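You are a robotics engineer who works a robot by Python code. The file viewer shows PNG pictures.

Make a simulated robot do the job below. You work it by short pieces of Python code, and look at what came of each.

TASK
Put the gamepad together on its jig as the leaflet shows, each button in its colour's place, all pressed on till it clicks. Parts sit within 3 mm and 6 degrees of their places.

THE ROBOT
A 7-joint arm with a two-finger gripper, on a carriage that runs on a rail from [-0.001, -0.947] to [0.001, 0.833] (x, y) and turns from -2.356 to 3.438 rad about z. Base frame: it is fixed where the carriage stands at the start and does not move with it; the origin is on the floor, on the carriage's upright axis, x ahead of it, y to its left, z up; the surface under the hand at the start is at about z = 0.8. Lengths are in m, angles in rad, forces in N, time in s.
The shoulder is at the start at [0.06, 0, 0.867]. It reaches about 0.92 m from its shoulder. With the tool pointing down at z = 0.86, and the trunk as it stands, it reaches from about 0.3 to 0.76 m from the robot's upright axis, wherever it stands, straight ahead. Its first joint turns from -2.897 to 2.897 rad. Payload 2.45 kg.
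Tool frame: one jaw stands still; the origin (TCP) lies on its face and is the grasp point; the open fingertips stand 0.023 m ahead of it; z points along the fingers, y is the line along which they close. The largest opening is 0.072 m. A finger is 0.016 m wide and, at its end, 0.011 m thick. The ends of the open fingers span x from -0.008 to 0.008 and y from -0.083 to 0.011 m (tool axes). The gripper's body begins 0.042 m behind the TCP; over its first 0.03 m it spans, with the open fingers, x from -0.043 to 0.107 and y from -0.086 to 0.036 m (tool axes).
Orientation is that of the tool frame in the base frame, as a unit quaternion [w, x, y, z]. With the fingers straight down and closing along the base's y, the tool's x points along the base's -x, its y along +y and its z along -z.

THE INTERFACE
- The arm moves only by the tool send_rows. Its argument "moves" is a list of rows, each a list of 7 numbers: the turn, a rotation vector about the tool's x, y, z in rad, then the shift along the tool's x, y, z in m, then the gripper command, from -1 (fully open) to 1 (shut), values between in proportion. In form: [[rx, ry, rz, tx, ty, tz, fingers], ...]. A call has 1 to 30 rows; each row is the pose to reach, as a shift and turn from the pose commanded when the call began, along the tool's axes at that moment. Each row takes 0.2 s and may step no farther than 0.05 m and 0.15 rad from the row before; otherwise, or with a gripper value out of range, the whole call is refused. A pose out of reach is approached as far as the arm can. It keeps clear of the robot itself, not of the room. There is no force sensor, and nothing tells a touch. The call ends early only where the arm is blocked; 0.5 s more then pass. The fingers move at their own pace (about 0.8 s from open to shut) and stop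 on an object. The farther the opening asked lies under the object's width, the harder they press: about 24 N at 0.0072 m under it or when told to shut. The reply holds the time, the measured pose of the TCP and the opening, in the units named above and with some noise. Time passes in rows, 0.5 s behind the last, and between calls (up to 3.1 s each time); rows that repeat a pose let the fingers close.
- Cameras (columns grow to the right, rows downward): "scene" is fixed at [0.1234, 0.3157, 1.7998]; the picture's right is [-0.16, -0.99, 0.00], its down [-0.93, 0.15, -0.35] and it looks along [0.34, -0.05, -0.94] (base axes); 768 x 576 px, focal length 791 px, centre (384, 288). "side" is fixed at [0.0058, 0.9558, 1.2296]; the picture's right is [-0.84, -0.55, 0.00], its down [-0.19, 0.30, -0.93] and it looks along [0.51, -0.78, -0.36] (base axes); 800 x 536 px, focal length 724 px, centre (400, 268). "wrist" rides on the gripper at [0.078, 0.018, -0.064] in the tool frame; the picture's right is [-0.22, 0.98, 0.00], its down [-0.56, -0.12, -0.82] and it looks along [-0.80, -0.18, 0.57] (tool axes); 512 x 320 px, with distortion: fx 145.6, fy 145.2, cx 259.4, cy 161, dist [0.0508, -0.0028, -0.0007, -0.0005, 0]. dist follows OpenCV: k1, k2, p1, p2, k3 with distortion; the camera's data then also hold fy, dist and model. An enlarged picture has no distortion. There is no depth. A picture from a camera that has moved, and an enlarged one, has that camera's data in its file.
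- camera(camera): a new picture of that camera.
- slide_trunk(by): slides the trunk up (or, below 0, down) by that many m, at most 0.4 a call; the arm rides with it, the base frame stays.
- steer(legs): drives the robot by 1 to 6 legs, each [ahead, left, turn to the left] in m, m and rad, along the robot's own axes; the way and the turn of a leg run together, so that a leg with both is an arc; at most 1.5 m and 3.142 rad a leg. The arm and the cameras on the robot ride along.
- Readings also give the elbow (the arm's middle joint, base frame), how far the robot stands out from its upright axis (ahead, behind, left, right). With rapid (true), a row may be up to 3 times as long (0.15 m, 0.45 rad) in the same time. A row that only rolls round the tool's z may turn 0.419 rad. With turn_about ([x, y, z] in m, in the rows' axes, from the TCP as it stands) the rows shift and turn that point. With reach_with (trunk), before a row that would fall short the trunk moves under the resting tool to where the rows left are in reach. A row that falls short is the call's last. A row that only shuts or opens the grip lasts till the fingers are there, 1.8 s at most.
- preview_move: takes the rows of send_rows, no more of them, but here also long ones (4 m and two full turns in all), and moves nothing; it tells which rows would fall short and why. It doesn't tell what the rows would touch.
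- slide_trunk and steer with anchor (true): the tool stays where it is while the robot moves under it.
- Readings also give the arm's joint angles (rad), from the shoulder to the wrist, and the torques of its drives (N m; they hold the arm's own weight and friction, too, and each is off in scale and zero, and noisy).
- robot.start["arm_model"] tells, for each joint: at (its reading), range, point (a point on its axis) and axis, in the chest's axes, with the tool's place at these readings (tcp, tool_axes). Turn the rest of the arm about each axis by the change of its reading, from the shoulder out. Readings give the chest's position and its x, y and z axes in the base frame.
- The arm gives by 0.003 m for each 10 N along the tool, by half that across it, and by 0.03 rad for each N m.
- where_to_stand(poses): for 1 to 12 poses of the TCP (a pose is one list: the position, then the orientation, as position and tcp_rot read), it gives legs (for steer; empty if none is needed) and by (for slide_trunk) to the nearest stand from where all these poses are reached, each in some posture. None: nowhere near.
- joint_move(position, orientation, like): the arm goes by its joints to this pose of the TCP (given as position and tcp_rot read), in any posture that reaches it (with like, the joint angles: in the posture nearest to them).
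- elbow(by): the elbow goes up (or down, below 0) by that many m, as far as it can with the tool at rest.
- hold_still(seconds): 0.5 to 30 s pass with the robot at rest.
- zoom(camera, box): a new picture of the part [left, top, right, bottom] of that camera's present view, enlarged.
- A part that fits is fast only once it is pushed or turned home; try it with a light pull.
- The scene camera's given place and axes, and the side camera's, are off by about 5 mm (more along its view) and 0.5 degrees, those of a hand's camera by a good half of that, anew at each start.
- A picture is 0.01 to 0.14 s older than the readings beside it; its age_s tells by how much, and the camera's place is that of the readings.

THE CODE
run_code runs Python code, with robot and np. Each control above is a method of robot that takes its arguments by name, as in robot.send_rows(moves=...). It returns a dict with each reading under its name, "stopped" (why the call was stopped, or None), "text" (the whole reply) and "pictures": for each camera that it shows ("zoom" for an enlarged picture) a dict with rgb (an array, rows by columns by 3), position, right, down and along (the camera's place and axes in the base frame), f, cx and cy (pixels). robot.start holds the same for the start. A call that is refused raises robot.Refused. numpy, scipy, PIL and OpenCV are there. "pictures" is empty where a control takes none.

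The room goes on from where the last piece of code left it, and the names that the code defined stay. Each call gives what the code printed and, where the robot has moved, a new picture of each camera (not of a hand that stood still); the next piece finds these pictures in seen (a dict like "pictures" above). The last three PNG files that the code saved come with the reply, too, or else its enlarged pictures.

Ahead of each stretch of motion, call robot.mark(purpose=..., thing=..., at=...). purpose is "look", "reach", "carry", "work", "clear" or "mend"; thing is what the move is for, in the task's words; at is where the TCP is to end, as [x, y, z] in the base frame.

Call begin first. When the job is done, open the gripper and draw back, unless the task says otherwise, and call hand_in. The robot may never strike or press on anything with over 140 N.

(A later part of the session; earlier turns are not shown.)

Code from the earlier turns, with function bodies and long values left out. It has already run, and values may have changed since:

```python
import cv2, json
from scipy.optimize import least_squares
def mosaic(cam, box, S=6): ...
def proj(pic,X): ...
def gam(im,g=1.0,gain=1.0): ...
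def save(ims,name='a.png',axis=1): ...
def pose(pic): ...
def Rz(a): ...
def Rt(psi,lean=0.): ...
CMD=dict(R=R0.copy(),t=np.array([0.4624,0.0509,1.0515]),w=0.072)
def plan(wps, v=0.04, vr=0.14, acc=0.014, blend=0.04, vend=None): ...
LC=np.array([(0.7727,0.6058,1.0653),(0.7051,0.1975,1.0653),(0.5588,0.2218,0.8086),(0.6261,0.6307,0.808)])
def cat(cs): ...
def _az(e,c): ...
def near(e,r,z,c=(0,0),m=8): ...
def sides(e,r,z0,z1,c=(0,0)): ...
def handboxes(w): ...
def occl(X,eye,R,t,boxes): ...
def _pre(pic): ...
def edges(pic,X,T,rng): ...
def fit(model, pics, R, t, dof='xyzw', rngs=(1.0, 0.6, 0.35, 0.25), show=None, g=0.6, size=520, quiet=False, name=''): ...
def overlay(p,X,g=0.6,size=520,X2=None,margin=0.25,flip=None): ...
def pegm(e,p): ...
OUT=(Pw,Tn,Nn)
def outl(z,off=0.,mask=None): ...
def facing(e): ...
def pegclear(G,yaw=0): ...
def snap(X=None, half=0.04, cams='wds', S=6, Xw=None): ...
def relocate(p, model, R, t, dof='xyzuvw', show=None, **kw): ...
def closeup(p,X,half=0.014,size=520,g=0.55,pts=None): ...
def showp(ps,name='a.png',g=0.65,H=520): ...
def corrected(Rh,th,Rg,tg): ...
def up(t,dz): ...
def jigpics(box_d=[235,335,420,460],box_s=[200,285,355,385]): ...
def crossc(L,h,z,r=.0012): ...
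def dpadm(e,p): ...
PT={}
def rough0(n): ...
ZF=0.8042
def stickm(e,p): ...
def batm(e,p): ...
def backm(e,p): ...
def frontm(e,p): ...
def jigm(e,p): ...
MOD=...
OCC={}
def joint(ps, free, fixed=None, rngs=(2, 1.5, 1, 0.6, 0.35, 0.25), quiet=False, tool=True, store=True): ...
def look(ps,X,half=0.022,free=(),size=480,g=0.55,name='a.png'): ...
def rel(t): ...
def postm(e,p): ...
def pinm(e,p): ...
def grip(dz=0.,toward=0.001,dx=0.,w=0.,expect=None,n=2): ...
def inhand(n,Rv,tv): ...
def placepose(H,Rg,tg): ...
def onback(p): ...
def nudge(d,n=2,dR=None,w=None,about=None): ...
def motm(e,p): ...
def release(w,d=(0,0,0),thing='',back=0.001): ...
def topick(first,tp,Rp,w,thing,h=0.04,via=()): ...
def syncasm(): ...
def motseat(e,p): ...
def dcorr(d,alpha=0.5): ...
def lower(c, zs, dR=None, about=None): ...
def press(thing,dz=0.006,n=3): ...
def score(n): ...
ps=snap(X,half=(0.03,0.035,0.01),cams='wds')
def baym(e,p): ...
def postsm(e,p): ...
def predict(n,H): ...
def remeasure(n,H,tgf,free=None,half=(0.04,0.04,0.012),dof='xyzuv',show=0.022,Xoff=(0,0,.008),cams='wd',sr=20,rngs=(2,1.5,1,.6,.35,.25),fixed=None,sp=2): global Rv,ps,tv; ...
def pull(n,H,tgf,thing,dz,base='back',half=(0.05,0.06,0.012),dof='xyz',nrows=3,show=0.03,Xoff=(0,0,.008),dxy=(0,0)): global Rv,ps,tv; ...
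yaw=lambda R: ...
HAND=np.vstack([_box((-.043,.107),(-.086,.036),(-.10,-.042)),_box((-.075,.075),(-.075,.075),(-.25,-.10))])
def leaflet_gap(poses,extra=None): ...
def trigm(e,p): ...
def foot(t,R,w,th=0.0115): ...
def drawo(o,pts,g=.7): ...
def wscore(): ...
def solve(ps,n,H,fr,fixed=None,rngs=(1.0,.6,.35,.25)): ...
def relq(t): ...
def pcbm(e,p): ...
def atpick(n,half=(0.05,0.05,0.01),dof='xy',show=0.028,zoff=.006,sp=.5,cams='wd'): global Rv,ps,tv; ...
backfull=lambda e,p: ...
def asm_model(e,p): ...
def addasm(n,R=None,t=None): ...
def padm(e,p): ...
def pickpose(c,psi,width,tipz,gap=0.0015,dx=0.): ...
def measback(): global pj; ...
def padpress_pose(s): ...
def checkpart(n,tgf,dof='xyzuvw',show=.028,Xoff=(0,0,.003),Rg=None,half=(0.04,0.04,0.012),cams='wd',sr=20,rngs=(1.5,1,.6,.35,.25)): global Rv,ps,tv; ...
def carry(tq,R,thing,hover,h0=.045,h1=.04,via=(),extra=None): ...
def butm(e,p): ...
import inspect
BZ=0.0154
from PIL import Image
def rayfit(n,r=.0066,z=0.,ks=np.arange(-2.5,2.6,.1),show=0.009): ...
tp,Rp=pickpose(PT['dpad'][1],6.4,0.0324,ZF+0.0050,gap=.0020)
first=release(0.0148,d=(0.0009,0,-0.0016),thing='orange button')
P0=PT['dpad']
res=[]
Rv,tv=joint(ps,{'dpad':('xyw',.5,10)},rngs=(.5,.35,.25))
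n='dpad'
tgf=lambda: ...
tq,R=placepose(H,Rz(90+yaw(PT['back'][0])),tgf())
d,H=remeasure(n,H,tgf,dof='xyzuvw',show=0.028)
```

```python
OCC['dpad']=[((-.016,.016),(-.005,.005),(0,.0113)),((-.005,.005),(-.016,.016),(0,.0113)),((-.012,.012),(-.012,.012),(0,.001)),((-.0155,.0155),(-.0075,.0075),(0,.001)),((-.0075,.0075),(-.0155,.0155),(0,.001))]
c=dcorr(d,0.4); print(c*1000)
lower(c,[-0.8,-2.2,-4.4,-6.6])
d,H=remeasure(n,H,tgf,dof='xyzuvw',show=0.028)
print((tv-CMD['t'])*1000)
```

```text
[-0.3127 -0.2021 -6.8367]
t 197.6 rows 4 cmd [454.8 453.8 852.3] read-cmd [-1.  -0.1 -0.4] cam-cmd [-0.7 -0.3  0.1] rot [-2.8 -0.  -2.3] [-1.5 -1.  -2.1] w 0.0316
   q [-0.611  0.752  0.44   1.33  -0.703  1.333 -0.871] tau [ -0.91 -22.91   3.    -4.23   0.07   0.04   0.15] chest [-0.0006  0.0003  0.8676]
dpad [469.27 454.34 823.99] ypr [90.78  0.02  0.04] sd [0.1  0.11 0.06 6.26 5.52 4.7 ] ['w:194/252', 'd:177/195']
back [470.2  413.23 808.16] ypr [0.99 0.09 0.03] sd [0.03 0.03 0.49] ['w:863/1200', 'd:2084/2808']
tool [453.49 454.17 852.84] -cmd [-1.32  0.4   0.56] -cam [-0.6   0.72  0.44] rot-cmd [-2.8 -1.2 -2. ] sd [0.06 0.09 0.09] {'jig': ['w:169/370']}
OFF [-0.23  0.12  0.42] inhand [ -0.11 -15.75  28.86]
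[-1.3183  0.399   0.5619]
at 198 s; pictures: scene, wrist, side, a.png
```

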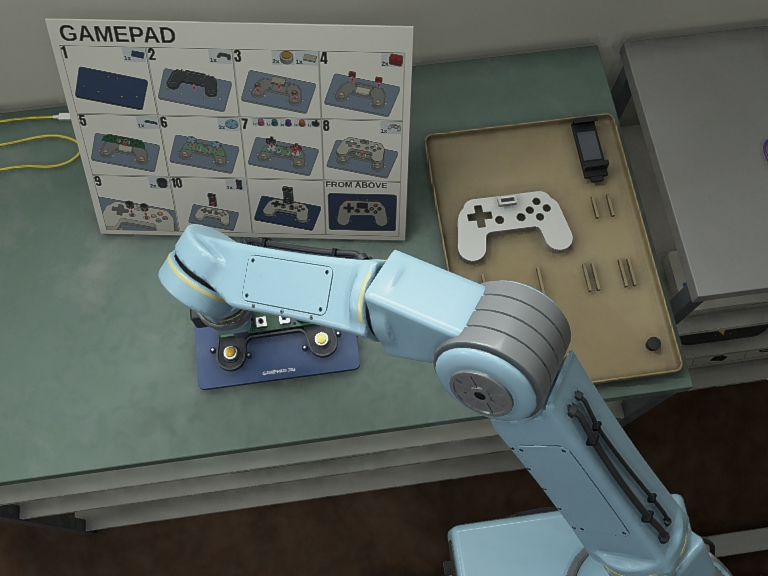

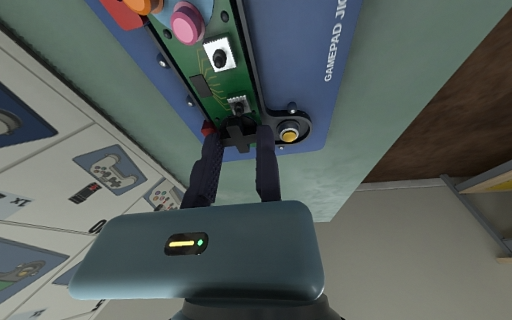

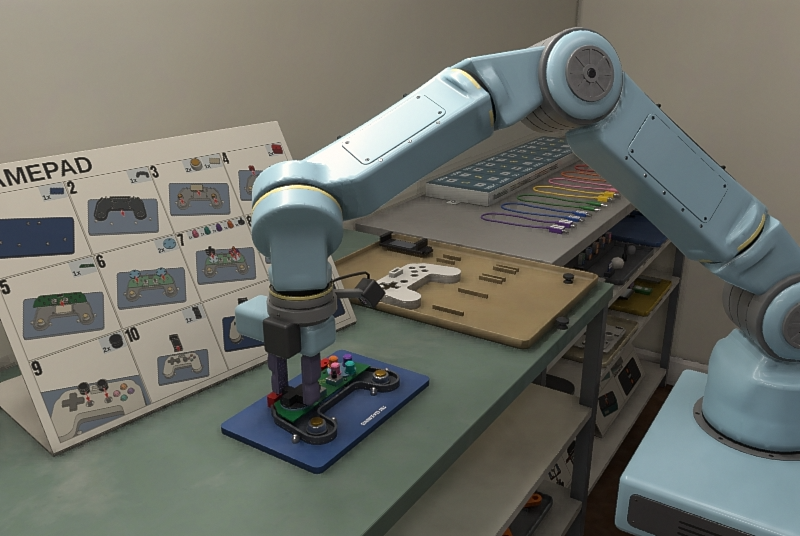

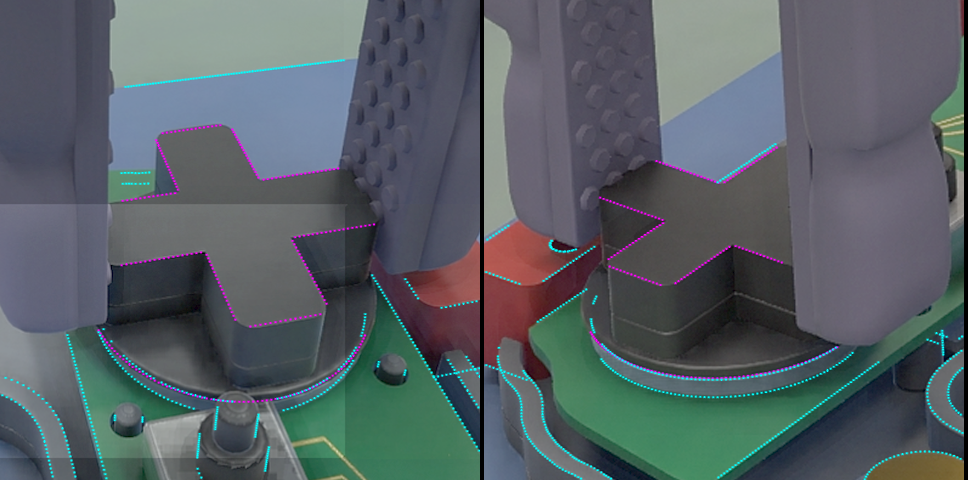

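```python
robot.mark(purpose='work',thing='D-pad',at=list(up(CMD['t'],-.007)))
nudge([0.0004,0,-0.0068],n=3)
d,H=remeasure(n,H,tgf,dof='xyzuvw',show=0.028)
print((tv-CMD['t'])*1000)
```

```text
t 198.2 rows 3 cmd [455.2 453.8 845.5] read-cmd [-1.4 -0.1  6. ] cam-cmd [-1.1 -0.2  6.4] rot [-1.4 -1.4 -2.3] [-1.7 -2.5 -2.7] w 0.0316
   q [-0.611  0.756  0.438  1.328 -0.705  1.333 -0.869] tau [ -0.9  -15.43   1.46  -3.17  -0.3   -1.09   0.05] chest [-0.0005  0.0006  0.8667]
dpad [469.37 454.34 823.47] ypr [90.79  0.02 -0.07] sd [0.1  0.1  0.06 6.07 5.41 4.66] ['w:195/252', 'd:180/195']
back [470.06 413.32 808.16] ypr [1.04 0.09 0.03] sd [0.03 0.03 0.48] ['w:854/1199', 'd:2040/2792']
tool [453.51 454.1  852.32] -cmd [-1.7   0.33  6.84] -cam [-0.61  0.57  0.41] rot-cmd [-2.5 -3.3 -2.1] sd [0.06 0.1  0.09] {'jig': ['w:164/370']}
OFF [ 0.02  0.04 -0.11] inhand [ -0.18 -15.76  28.9 ]
[-1.6959  0.3276  6.8409]
at 198 s; pictures: scene, wrist, side, a.png
```

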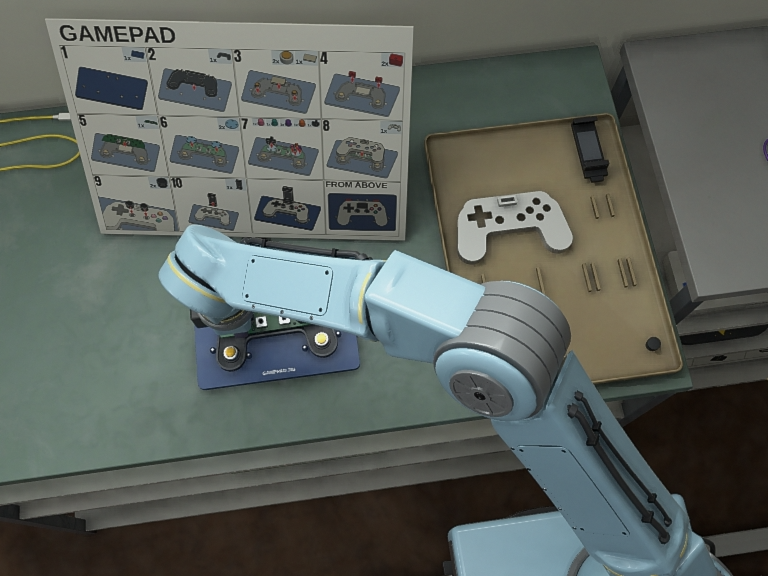

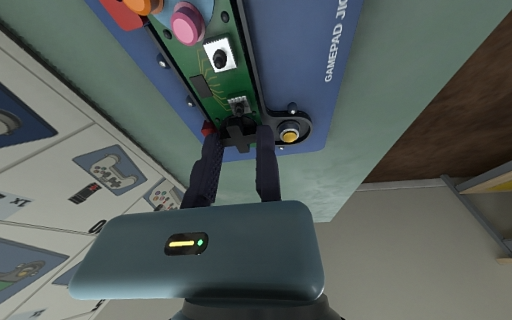

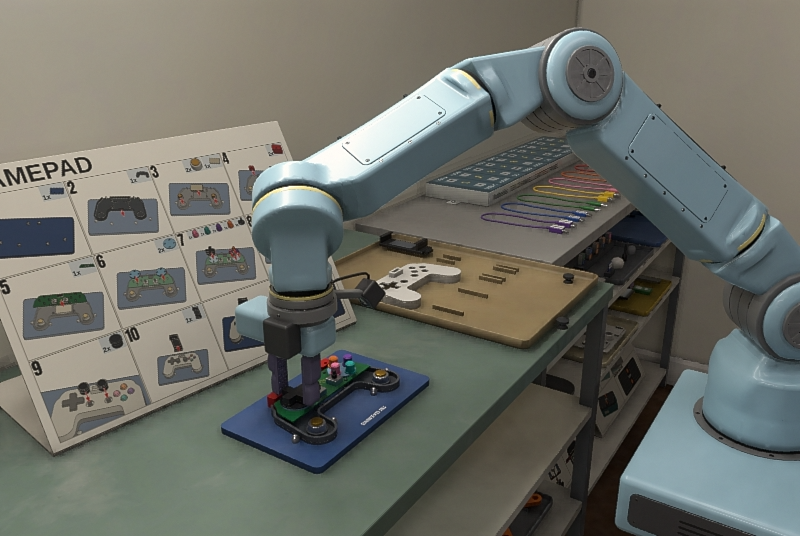

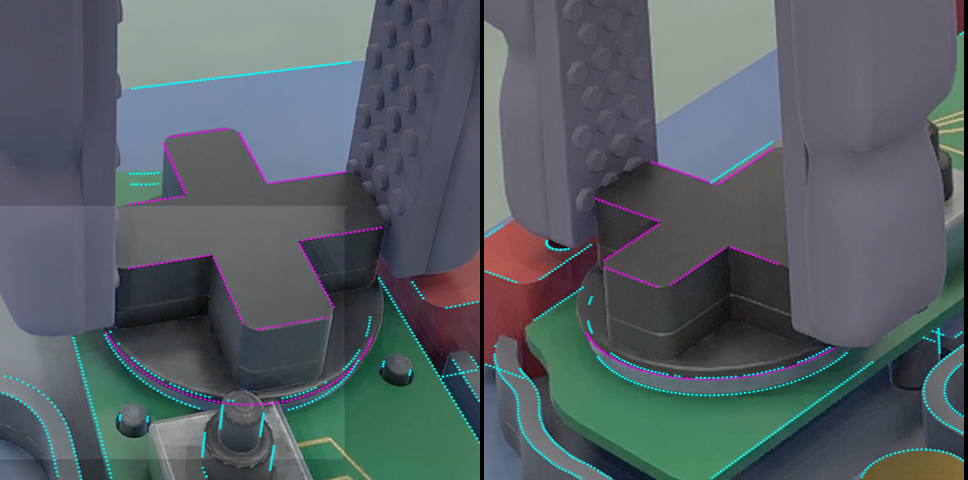

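```python
pull(n,H,tgf,'D-pad',(tv[2]-CMD['t'][2])+0.0018,dxy=(0.0005,0))
```

```text
t 199.0 rows 3 cmd [455.7 453.8 854.1] read-cmd [ 0.3 -0.4 -2.1] cam-cmd [-0.2  1.6 -1.6] rot [-1.4  4.2 -2.3] [ 0.2  4.2 -4.4] w 0.0316
   q [-0.609  0.756  0.438  1.325 -0.702  1.339 -0.874] tau [  0.73 -23.89   2.71  -5.66  -0.61  -0.43  -0.02] chest [-0.0003 -0.0004  0.8665]
dpad [470.31 454.74 823.77] ypr [90.71 -0.09  0.38] sd [0.07 0.07 0.06] ['w:208/252', 'd:175/193']
back [470.72 413.71 808.32] ypr [ 0.61  0.39 -0.03] sd [0.04 0.04 0.04 0.52 0.9  0.46] ['w:1743/2162', 'd:2121/2818']
tool [454.77 454.72 852.53] -cmd [-0.94  0.95 -1.59] -cam [-0.76 -0.61 -0.02] rot-cmd [-1.1  4.8 -3.2] sd [0.05 0.05 0.05] {'jig': ['w:330/574']}
hand rose 0.21 part rose 0.3 part-seat before [ 0.02  0.04 -0.11] after [-0.07  0.02  0.07]
at 199 s; pictures: scene, wrist, side, a.png
```

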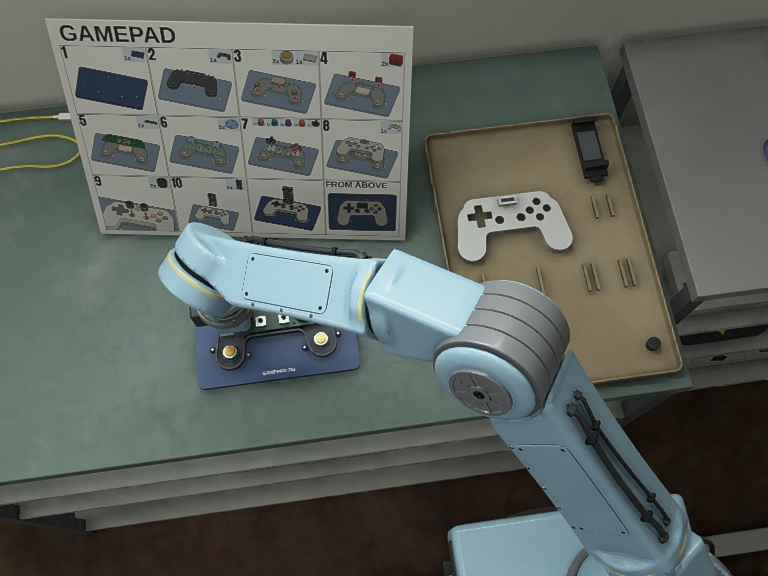

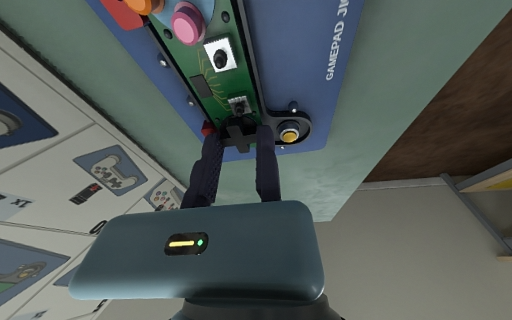

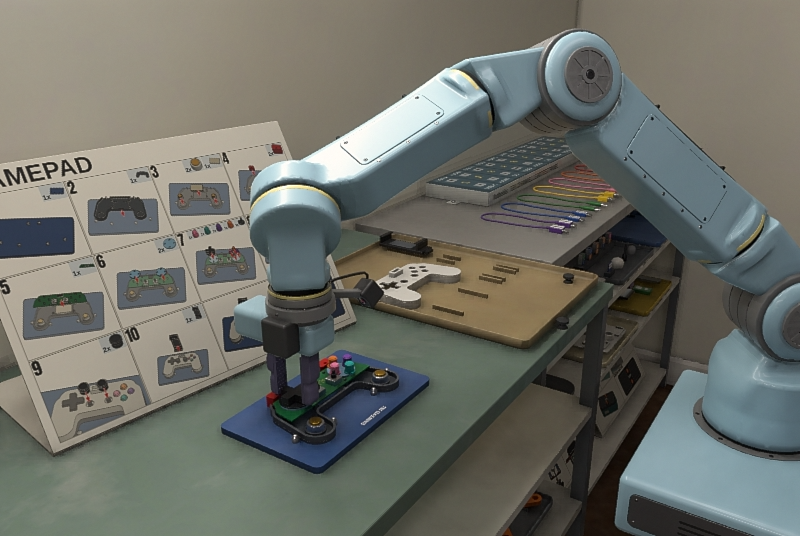

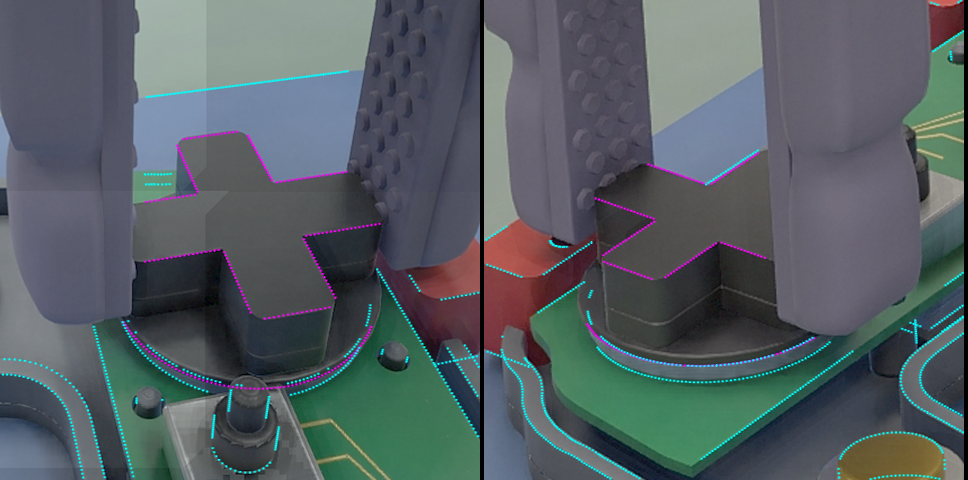

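```python
H=inhand(n,Rv,tv)
pull(n,H,tgf,'D-pad',0.0013,nrows=1)
```

```text
t 199.5 rows 1 cmd [455.7 453.8 855.4] read-cmd [-0.4 -0.3 -1. ] cam-cmd [-0.3  0.  -0.2] rot [ 1.4  4.3 -5.1] [ 3.4  3.6 -5.5] w 0.0316
   q [-0.606  0.752  0.44   1.325 -0.698  1.34  -0.876] tau [  1.08 -24.59   2.36  -5.31  -0.83  -0.55   0.  ] chest [-0.0003 -0.0005  0.8667]
dpad [470.43 453.96 825.08] ypr [90.64 -0.24  0.33] sd [0.08 0.07 0.06] ['w:199/252', 'd:177/194']
back [470.76 412.95 809.5 ] ypr [0.51 0.44 0.15] sd [0.05 0.05 0.04 0.53 0.92 0.47] ['w:1656/2040', 'd:2096/2799']
tool [454.85 453.86 853.88] -cmd [-0.85  0.09 -1.54] -cam [-0.5   0.05 -1.33] rot-cmd [ 0.7  4.3 -4.3] sd [0.05 0.07 0.05] {'jig': ['w:279/559']}
hand rose 1.34 part rose 1.31 part-seat before [-0.07  0.02  0.07] after [-0.09  0.05  0.08]
at 200 s; pictures: scene, wrist, side, a.png
```

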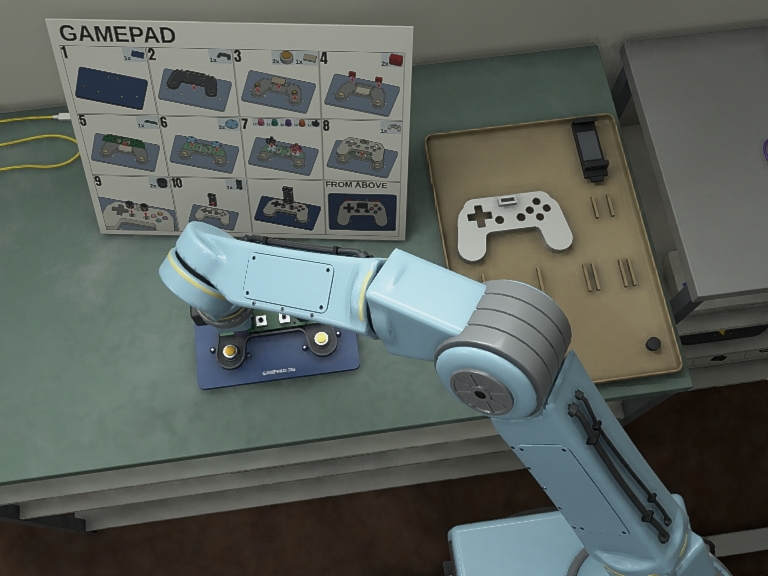

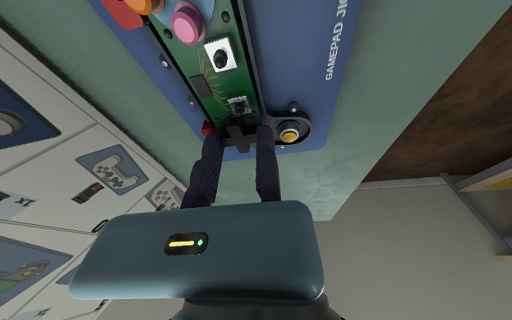

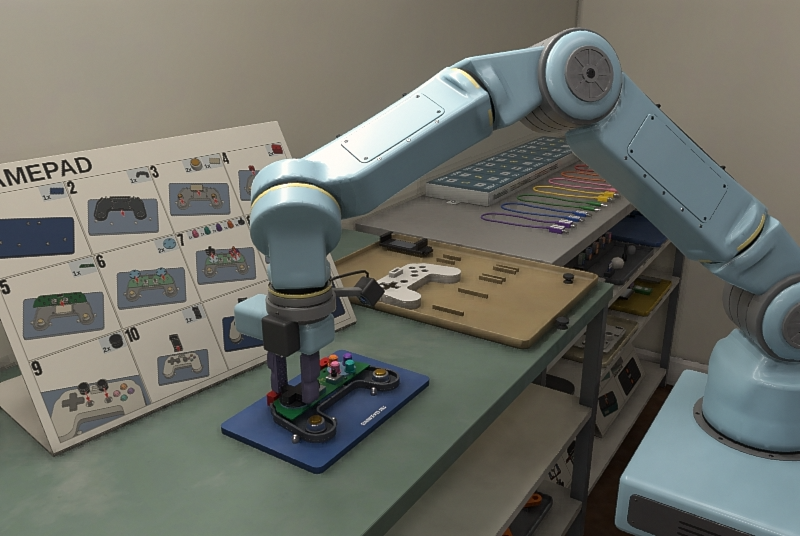

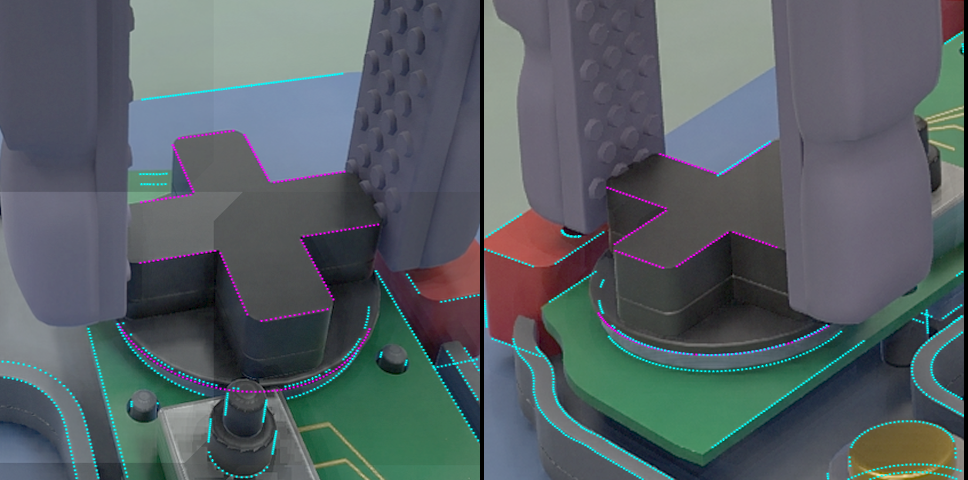

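```python
print(HAND.min(0),HAND.max(0)); print(LC)
```

```text
[-0.075 -0.086 -0.25 ] [ 0.107  0.075 -0.042]
[[0.7727 0.6058 1.0653]
 [0.7051 0.1975 1.0653]
 [0.5588 0.2218 0.8086]
 [0.6261 0.6307 0.808 ]]
at 200 s; pictures: none, as the robot has not moved
```

```python
zs=[robot.zoom(camera='scene',box=b)['pictures']['zoom']['rgb'] for b in ([322,112,412,180],[92,172,182,240],[168,172,258,240],[244,174,334,242])]
im=np.vstack([np.hstack(zs[:2]),np.hstack(zs[2:])]); print(im.shape)
Image.fromarray(gam(im,0.7)).save('a.png')
```

```text
(1152, 1536, 3)
at 200 s; pictures: a.png
```

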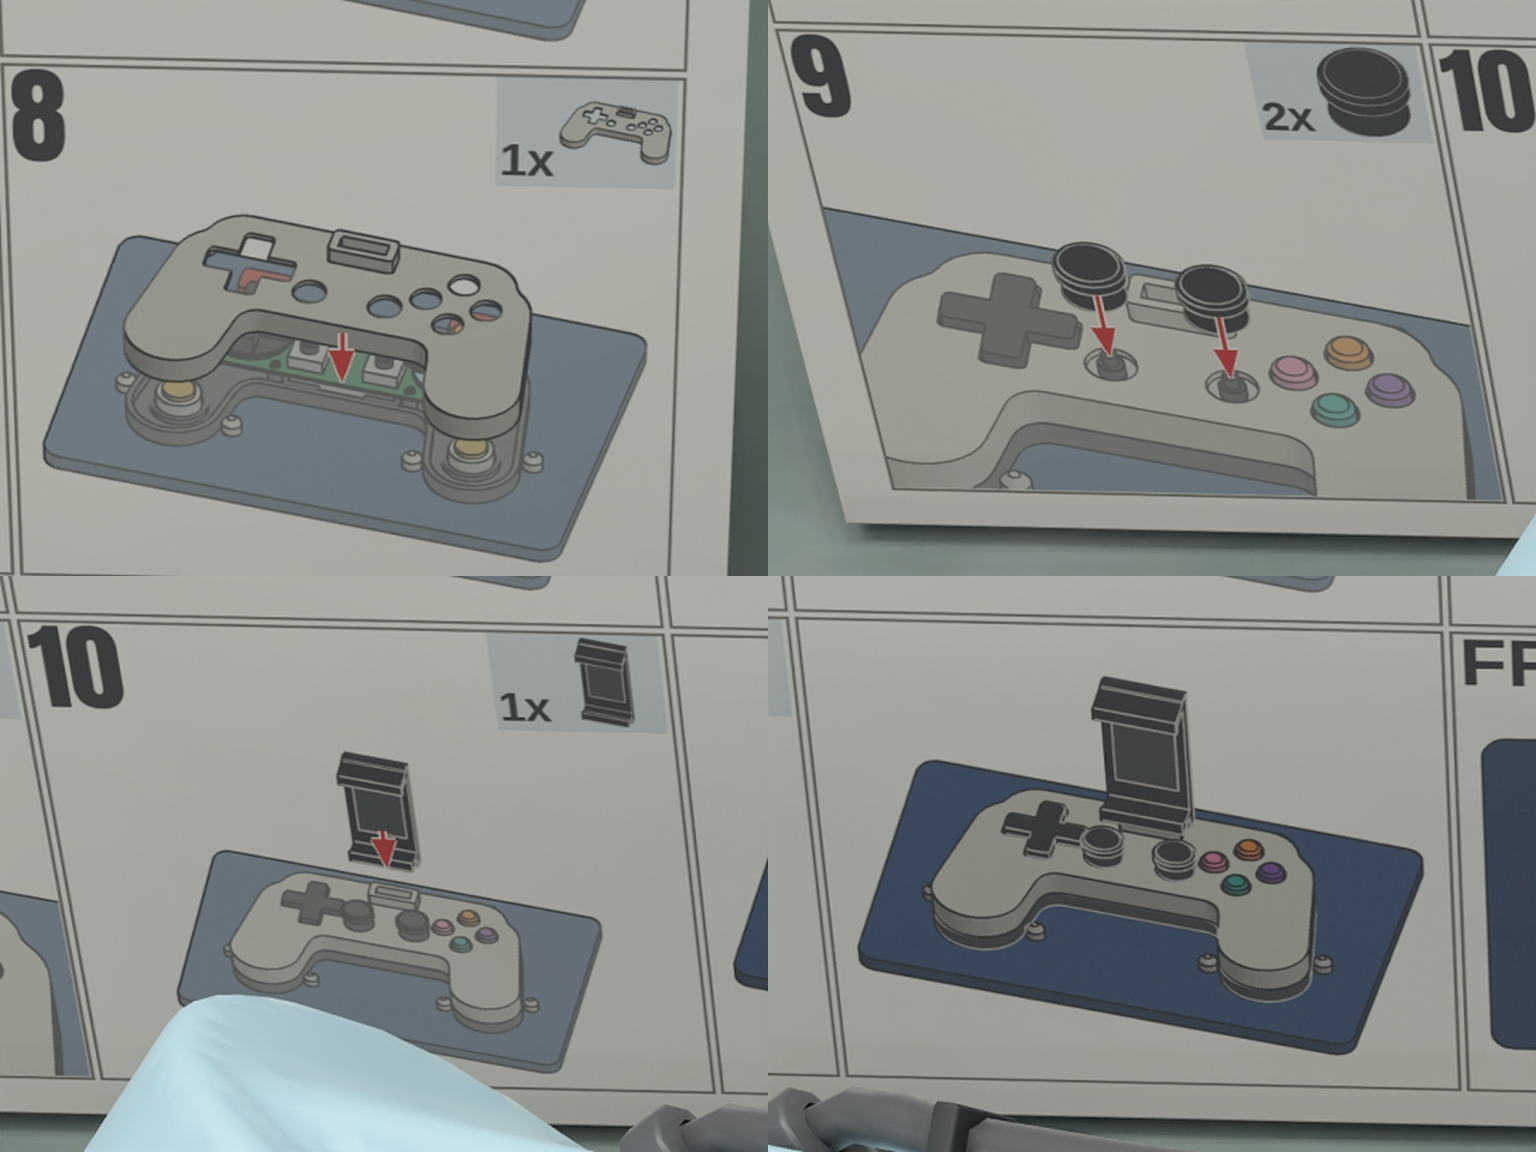

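```python
import linecache
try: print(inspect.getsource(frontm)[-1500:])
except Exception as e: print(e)
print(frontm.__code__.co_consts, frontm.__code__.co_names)
FS=mosaic('scene',[440,100,640,280]); FD=mosaic('side',[360,222,480,318])
sh=[]
Rf,tf=fit(MOD['front'],[FS,FD],*PT['front'],dof='xyzuvw',show=sh,size=950,name='front')
save(sh,'a.png')
```

```text
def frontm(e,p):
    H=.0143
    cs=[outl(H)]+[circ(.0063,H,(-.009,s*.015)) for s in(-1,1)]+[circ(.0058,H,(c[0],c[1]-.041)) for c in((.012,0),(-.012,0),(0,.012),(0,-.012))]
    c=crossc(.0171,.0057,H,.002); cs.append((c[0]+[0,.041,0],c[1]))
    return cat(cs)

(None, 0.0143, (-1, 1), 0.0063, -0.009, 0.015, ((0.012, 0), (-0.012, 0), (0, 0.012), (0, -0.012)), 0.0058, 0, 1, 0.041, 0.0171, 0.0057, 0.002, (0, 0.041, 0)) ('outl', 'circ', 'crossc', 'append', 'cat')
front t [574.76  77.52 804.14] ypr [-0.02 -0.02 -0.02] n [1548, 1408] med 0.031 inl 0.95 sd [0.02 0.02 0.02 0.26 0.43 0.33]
at 200 s; pictures: a.png
```

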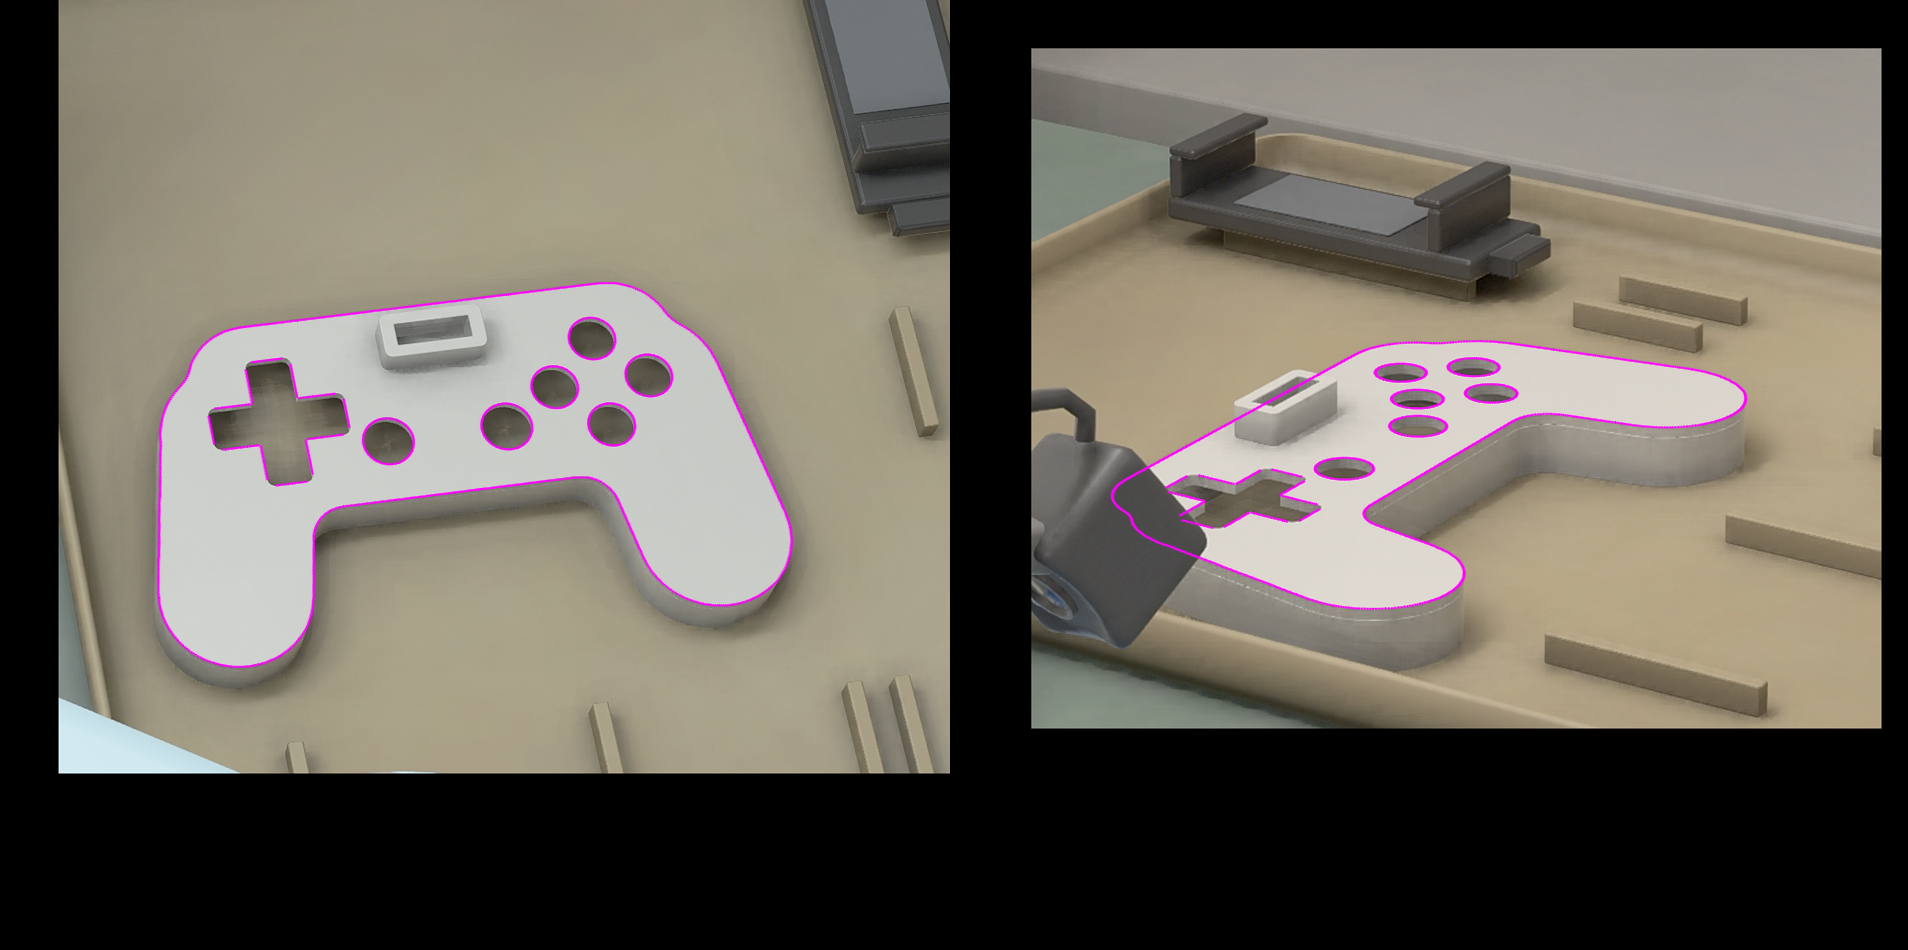

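```python
PT['front']=(Rz(yaw(Rf)),tf)
def pfit(mk,x0,pics,R,t,rngs=(1,.6,.35,.25),names=None,show=None,size=700,prior=.02,g=.6):
    # mk(x in m, eye, pic) -> points,tangents with a fixed count ; x0 in mm
    x=np.array(x0,float)
    for rg in rngs:
      for rep in range(2):
        data=[]
        for p in pics:
            eye=pose(p)[1]; e_=(eye-t)@R; P,T=mk(x/1000,e_,p); X=P@R.T+t
            mm=np.linalg.norm(X-eye,axis=1).mean()/p['f']*1000
            U,N,ok,st=edges(p,X,T@R.T,max(rg/mm,1.5))
            if p.get('hand'): ok&=~occl(X,eye,p['hand'][0],p['hand'][1],handboxes(p['hand'][2]))
            data.append((p,e_,ok,U,N,mm))
        def res(x_):
            return np.concatenate([(((proj(p,mk(x_/1000,e_,p)[0]@R.T+t)-U)*N).sum(1)*mm)[ok] for p,e_,ok,U,N,mm in data]+[(x_-x)*prior])
        o=least_squares(res,x,loss='cauchy',f_scale=max(.08,rg/4),diff_step=None); x=o.x
    e=o.fun[:-len(x)]; sd=np.sqrt(np.diag(np.linalg.inv(o.jac.T@o.jac)))*.3
    print({(names[i] if names else i):(round(x[i],2),round(sd[i],2)) for i in range(len(x))},'inl',(np.abs(e)<.15).mean().round(2),len(e))
    if show is not None:
        for p,e_,ok,U,N,mm in data: show.append(overlay(p,mk(x/1000,e_,p)[0]@R.T+t,g=g,size=size))
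    return x
def ln(p,q,n=30):
    p=np.array(p,float);q=np.array(q,float); return p+np.linspace(0,1,n)[:,None]*(q-p),np.tile((q-p)/np.linalg.norm(q-p),(n,1))
def rr(x0,x1,y0,y1,z,r,nx=16,ny=36):
    return cat([ln((x0,y0+r,z),(x0,y1-r,z),ny),ln((x1,y0+r,z),(x1,y1-r,z),ny),ln((x0+r,y0,z),(x1-r,y0,z),nx),ln((x0+r,y1,z),(x1-r,y1,z),nx)])
def sockmk(x,e,p):
    cx,cy,ox,oy,ix,iy,z=x
    return cat([rr(cx-ox,cx+ox,cy-oy,cy+oy,z,.002),rr(cx-ix,cx+ix,cy-iy,cy+iy,z,.0005)])
sh=[]
xs=pfit(sockmk,[16.3,0,6,13,3,9.5,22.3],[FS,FD],*PT['front'],names='cx cy ox oy ix iy z'.split(),show=sh,size=900)
save(sh,'a.png')
```

```text
{'cx': (np.float64(15.98), np.float64(0.06)), 'cy': (np.float64(0.04), np.float64(0.06)), 'ox': (np.float64(5.91), np.float64(0.05)), 'oy': (np.float64(12.89), np.float64(0.07)), 'ix': (np.float64(2.93), np.float64(0.05)), 'iy': (np.float64(9.43), np.float64(0.07)), 'z': (np.float64(22.16), np.float64(0.06))} inl 0.98 414
at 200 s; pictures: a.png
```

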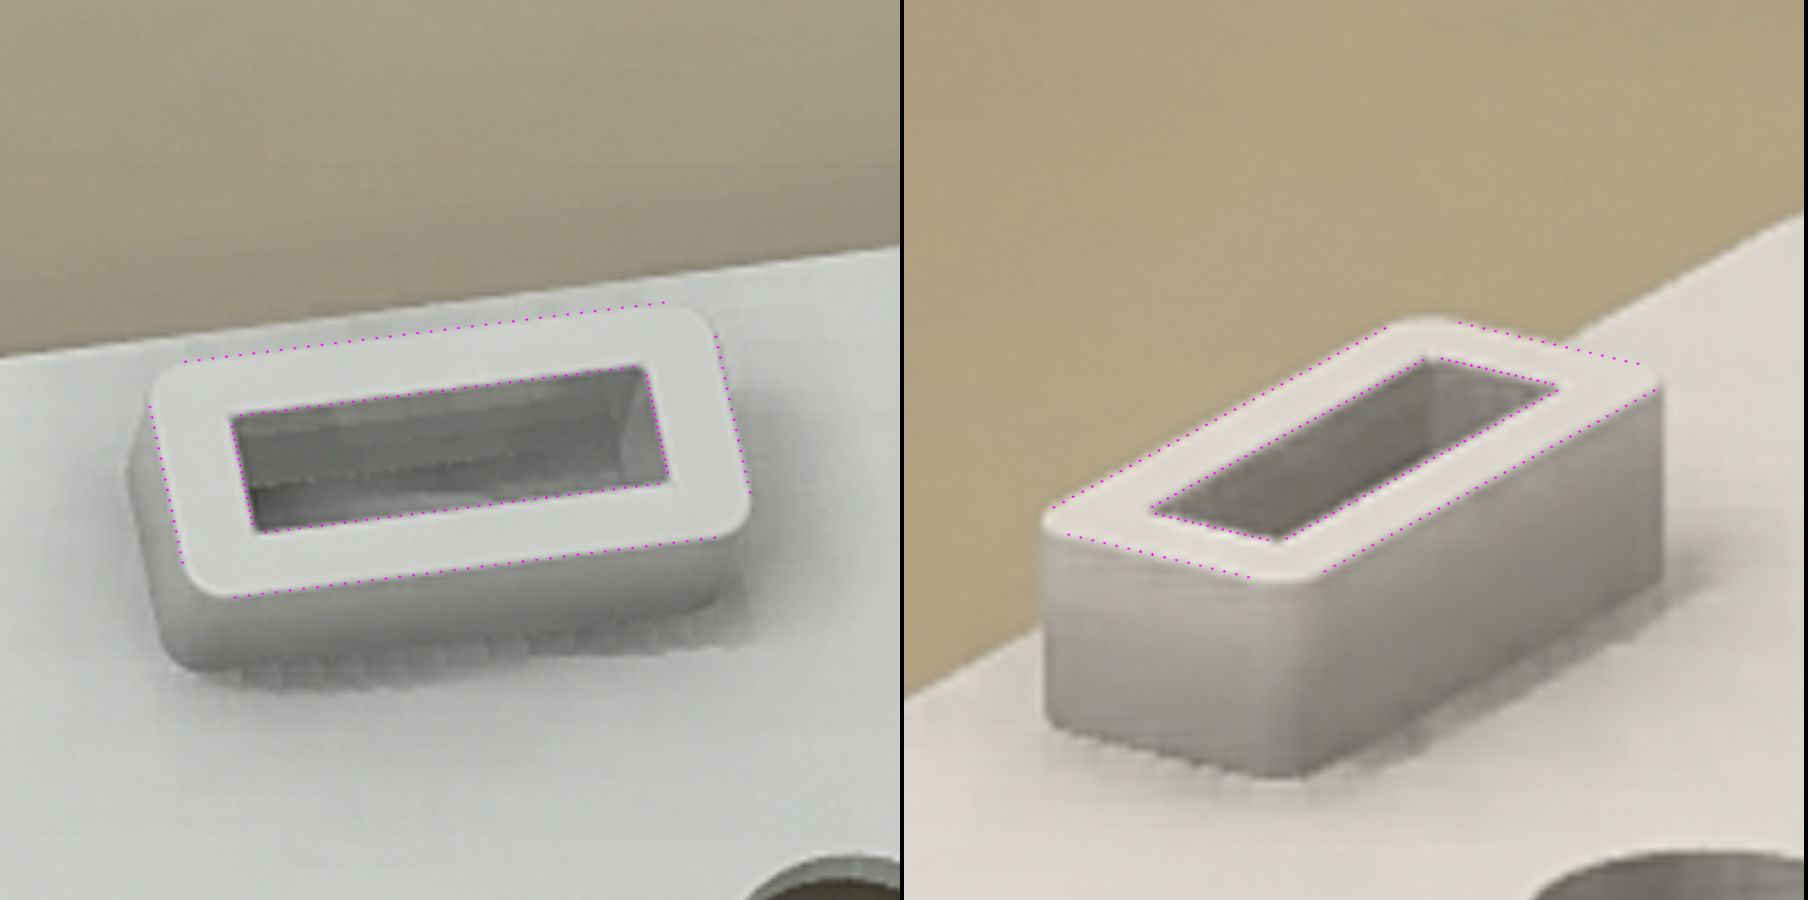

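```python
def frontm2(e,p):
    return cat([frontm(e,p),sockmk(np.array([16.0,0,5.91,12.89,2.93,9.43,22.16])/1000,e,p)])
MOD['front']=frontm2
addasm('dpad',Rz(90),(0,.041,BZ)); syncasm()
c=PT['front'][1]+PT['front'][0]@[0.001,0,0]
tp,Rp=pickpose(c,90,0.052,ZF+0.0035,gap=.0025)
first=release(0.0375,d=(0,0,-0.0028),thing='D-pad')
first[-1]=(first[-1][0]+[0,0,.005],None,None)
wps=first+[(np.array([0.47,0.17,0.895]),Rp,0.055)]
ps_=plan(wps+[(up(tp,.045),Rp,0.0585),(tp,None,None)]); print(leaflet_gap(ps_))
topick(first,tp,Rp,0.0585,'front shell',h=0.045,via=[(np.array([0.47,0.17,0.893]),Rp,0.055)])
pj=measback()
atpick('front',half=(0.06,0.06,0.012),dof='xyw',show=0.045,zoff=.012)
```

```text
0.05135342243935355
t 204.6 rows 21 cmd [547.1  76.8 830.7] read-cmd [-0.8  0.2 -1.4] cam-cmd [ 0.3  1.  -1. ] rot [-1.4 -1.4  0. ] [-1.6  1.2  2.6] w 0.058
   q [ 0.136  0.532  0.405  1.817 -0.536  0.99  -1.436] tau [ -0.21 -18.68   2.25  -4.25  -0.03  -0.22   0.08] chest [-0.0001 -0.0005  0.8664]
back t [470.82 412.95 808.16] ypr [-0.16  0.07  0.02] n [3866, 4684] med 0.076 inl 0.79 sd [0.01 0.01 0.02 0.3  0.56 0.24]
tool [546.31  78.27 829.84] -cmd [-0.75  1.45 -0.86] -cam [-1.01  0.42  0.18] rot-cmd [-2.5  0.8  2.8] sd [0.05 0.03 0.05] {'front': ['w:1242/1476']}
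front [574.77  77.54 804.14] ypr [-0.01  0.    0.  ] sd [0.03 0.05 0.73] ['w:1239/1476', 'd:1391/1470']
tool [546.32  78.28 829.84] -cmd [-0.75  1.46 -0.86] -cam [-1.01  0.44  0.18] rot-cmd [-2.6  0.8  2.9] sd [0.06 0.06 0.05] {}
inhand [  0.76 -28.47  25.68] tip above base 2.7
at 205 s; pictures: scene, wrist, side, a.png
```

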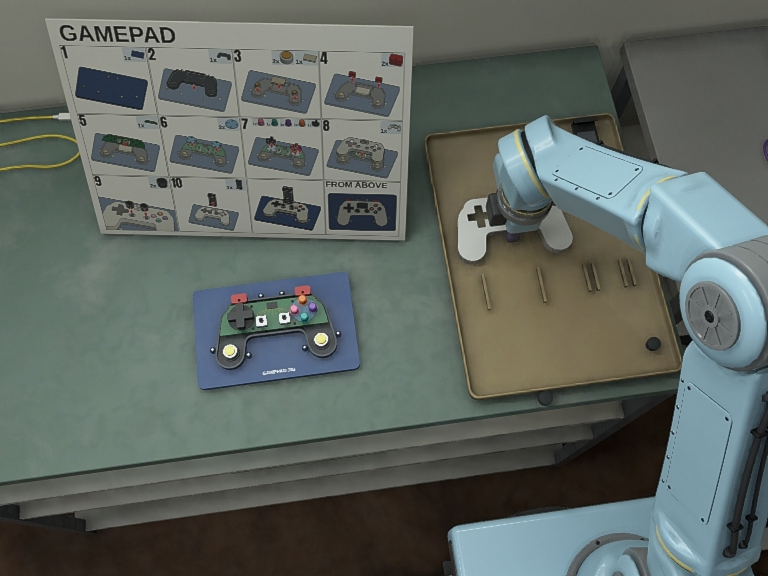

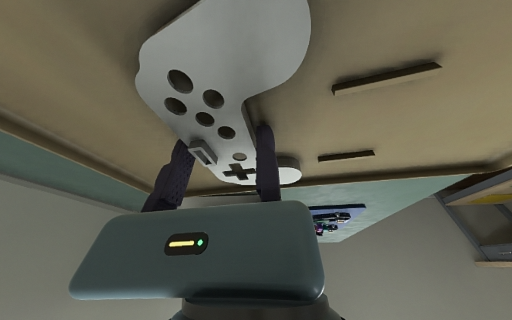

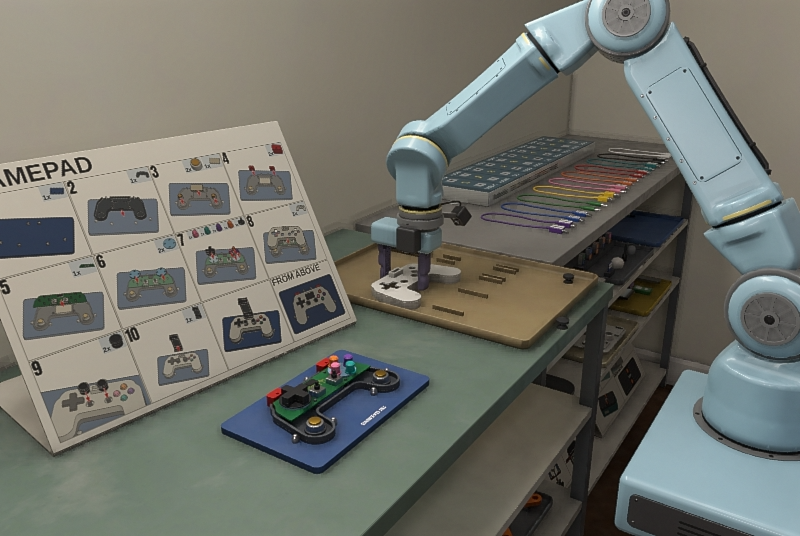

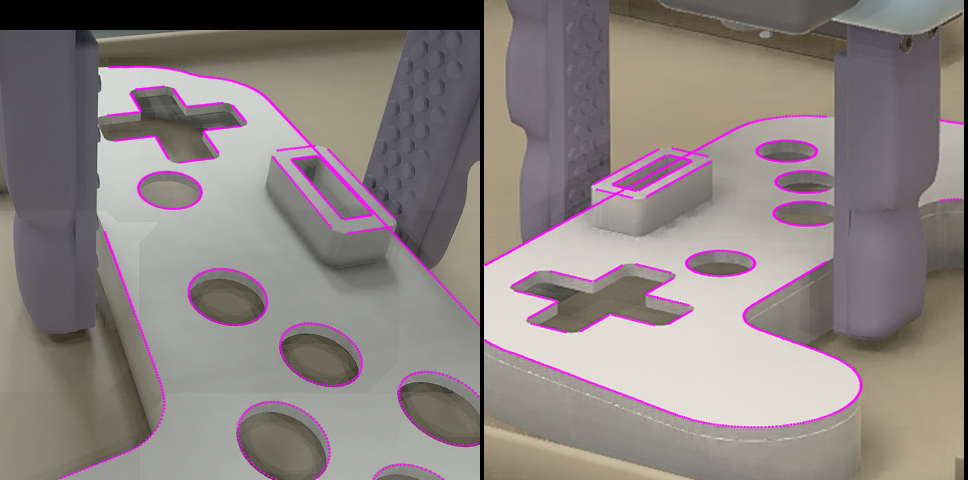

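```python
save([closeup(p,onback((-.012,0,.012)),0.095,950,0.7) for p in pj],'a.png')
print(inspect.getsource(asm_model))
```

```text
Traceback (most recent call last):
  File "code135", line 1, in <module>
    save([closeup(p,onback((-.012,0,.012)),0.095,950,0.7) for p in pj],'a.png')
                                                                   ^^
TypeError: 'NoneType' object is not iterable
at 205 s; pictures: none, as the robot has not moved
```

```python
measback()
save([closeup(p,onback((-.012,0,.012)),0.095,950,0.7) for p in pj],'a.png')
```

```text
back t [470.83 412.95 808.16] ypr [-0.16  0.07  0.02] n [3884, 4677] med 0.076 inl 0.79 sd [0.01 0.01 0.02 0.3  0.56 0.24]
at 205 s; pictures: a.png
```

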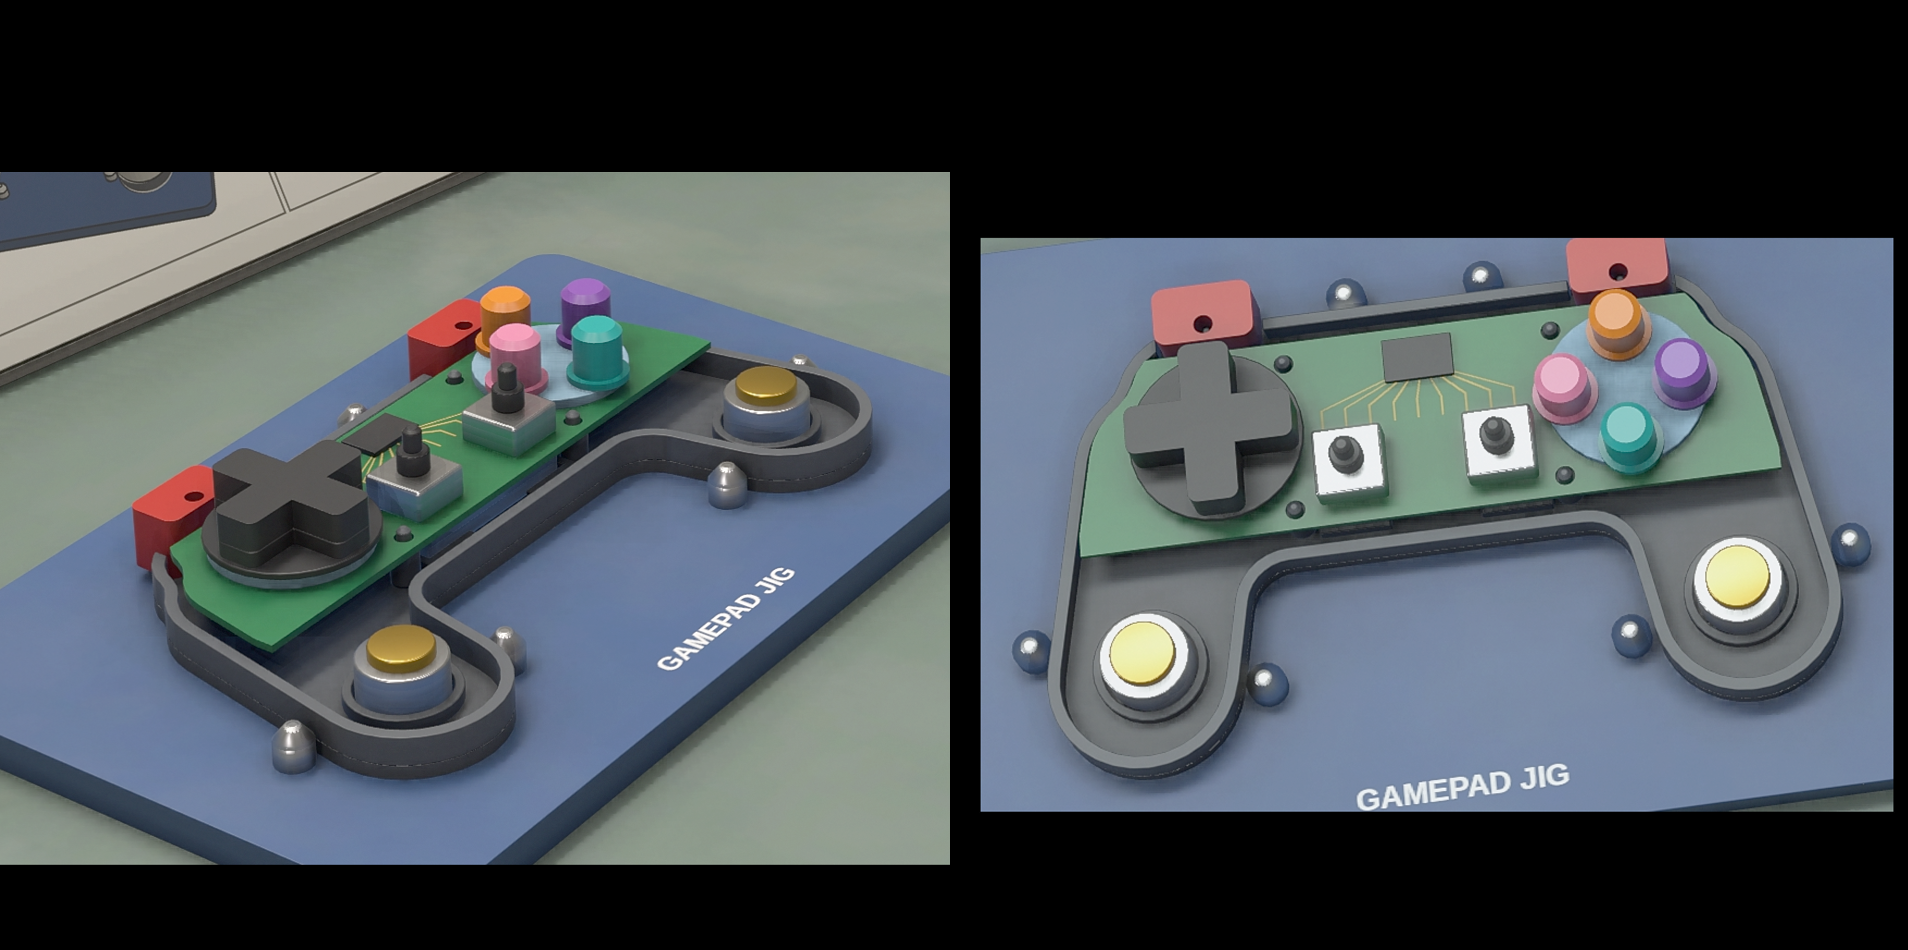

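```python
from matplotlib.path import Path as MP
```

```text
Traceback (most recent call last):
  File "code137", line 1, in <module>
    from matplotlib.path import Path as MP
ModuleNotFoundError: No module named 'matplotlib'
at 205 s; pictures: none, as the robot has not moved
```

```python
O=OUT[0][:,:2]; print(len(O), np.linalg.norm(np.diff(O,axis=0),axis=1).max())
res_=0.00025; msk=np.zeros((480,720),np.uint8)
cv2.fillPoly(msk,[np.c_[(O[:,1]+.09)/res_,(O[:,0]+.08)/res_].round().astype(np.int32)],1)
bx=[]
for x0 in np.arange(-.063,.0269,.003):
    r=msk[int(round((x0+.08)/res_))+1:int(round((x0+.003+.08)/res_))-1].all(0).astype(int)
    e=np.flatnonzero(np.diff(np.r_[0,r,0]))
    for a,b in e.reshape(-1,2): bx.append(((x0,min(x0+.003,.0267)),(a*res_-.09+.0003,b*res_-.09-.0003),(0.0003,.014)))
bx.append(((.0102,.0218),(-.0127,.0127),(.014,.022)))
OCC['front']=bx; print(len(bx)); print(np.round(np.array(bx)[::5].reshape(-1,6)*1000,1))
```

```text
926 0.0006788776290455772
44
[[-63.  -60.  -66.4 -53.3   0.3  14. ]
 [-57.  -54.   45.6  74.7   0.3  14. ]
 [-48.  -45.  -78.4 -41.3   0.3  14. ]
 [-42.  -39.   40.3  78.2   0.3  14. ]
 [-33.  -30.  -76.2 -38.6   0.3  14. ]
 [-27.  -24.   35.1  75.5   0.3  14. ]
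 [-12.   -9.  -72.4  72.5   0.3  14. ]
 [  3.    6.  -69.   69.2   0.3  14. ]
 [ 18.   21.  -58.4  58.7   0.3  14. ]]
at 205 s; pictures: none, as the robot has not moved
```

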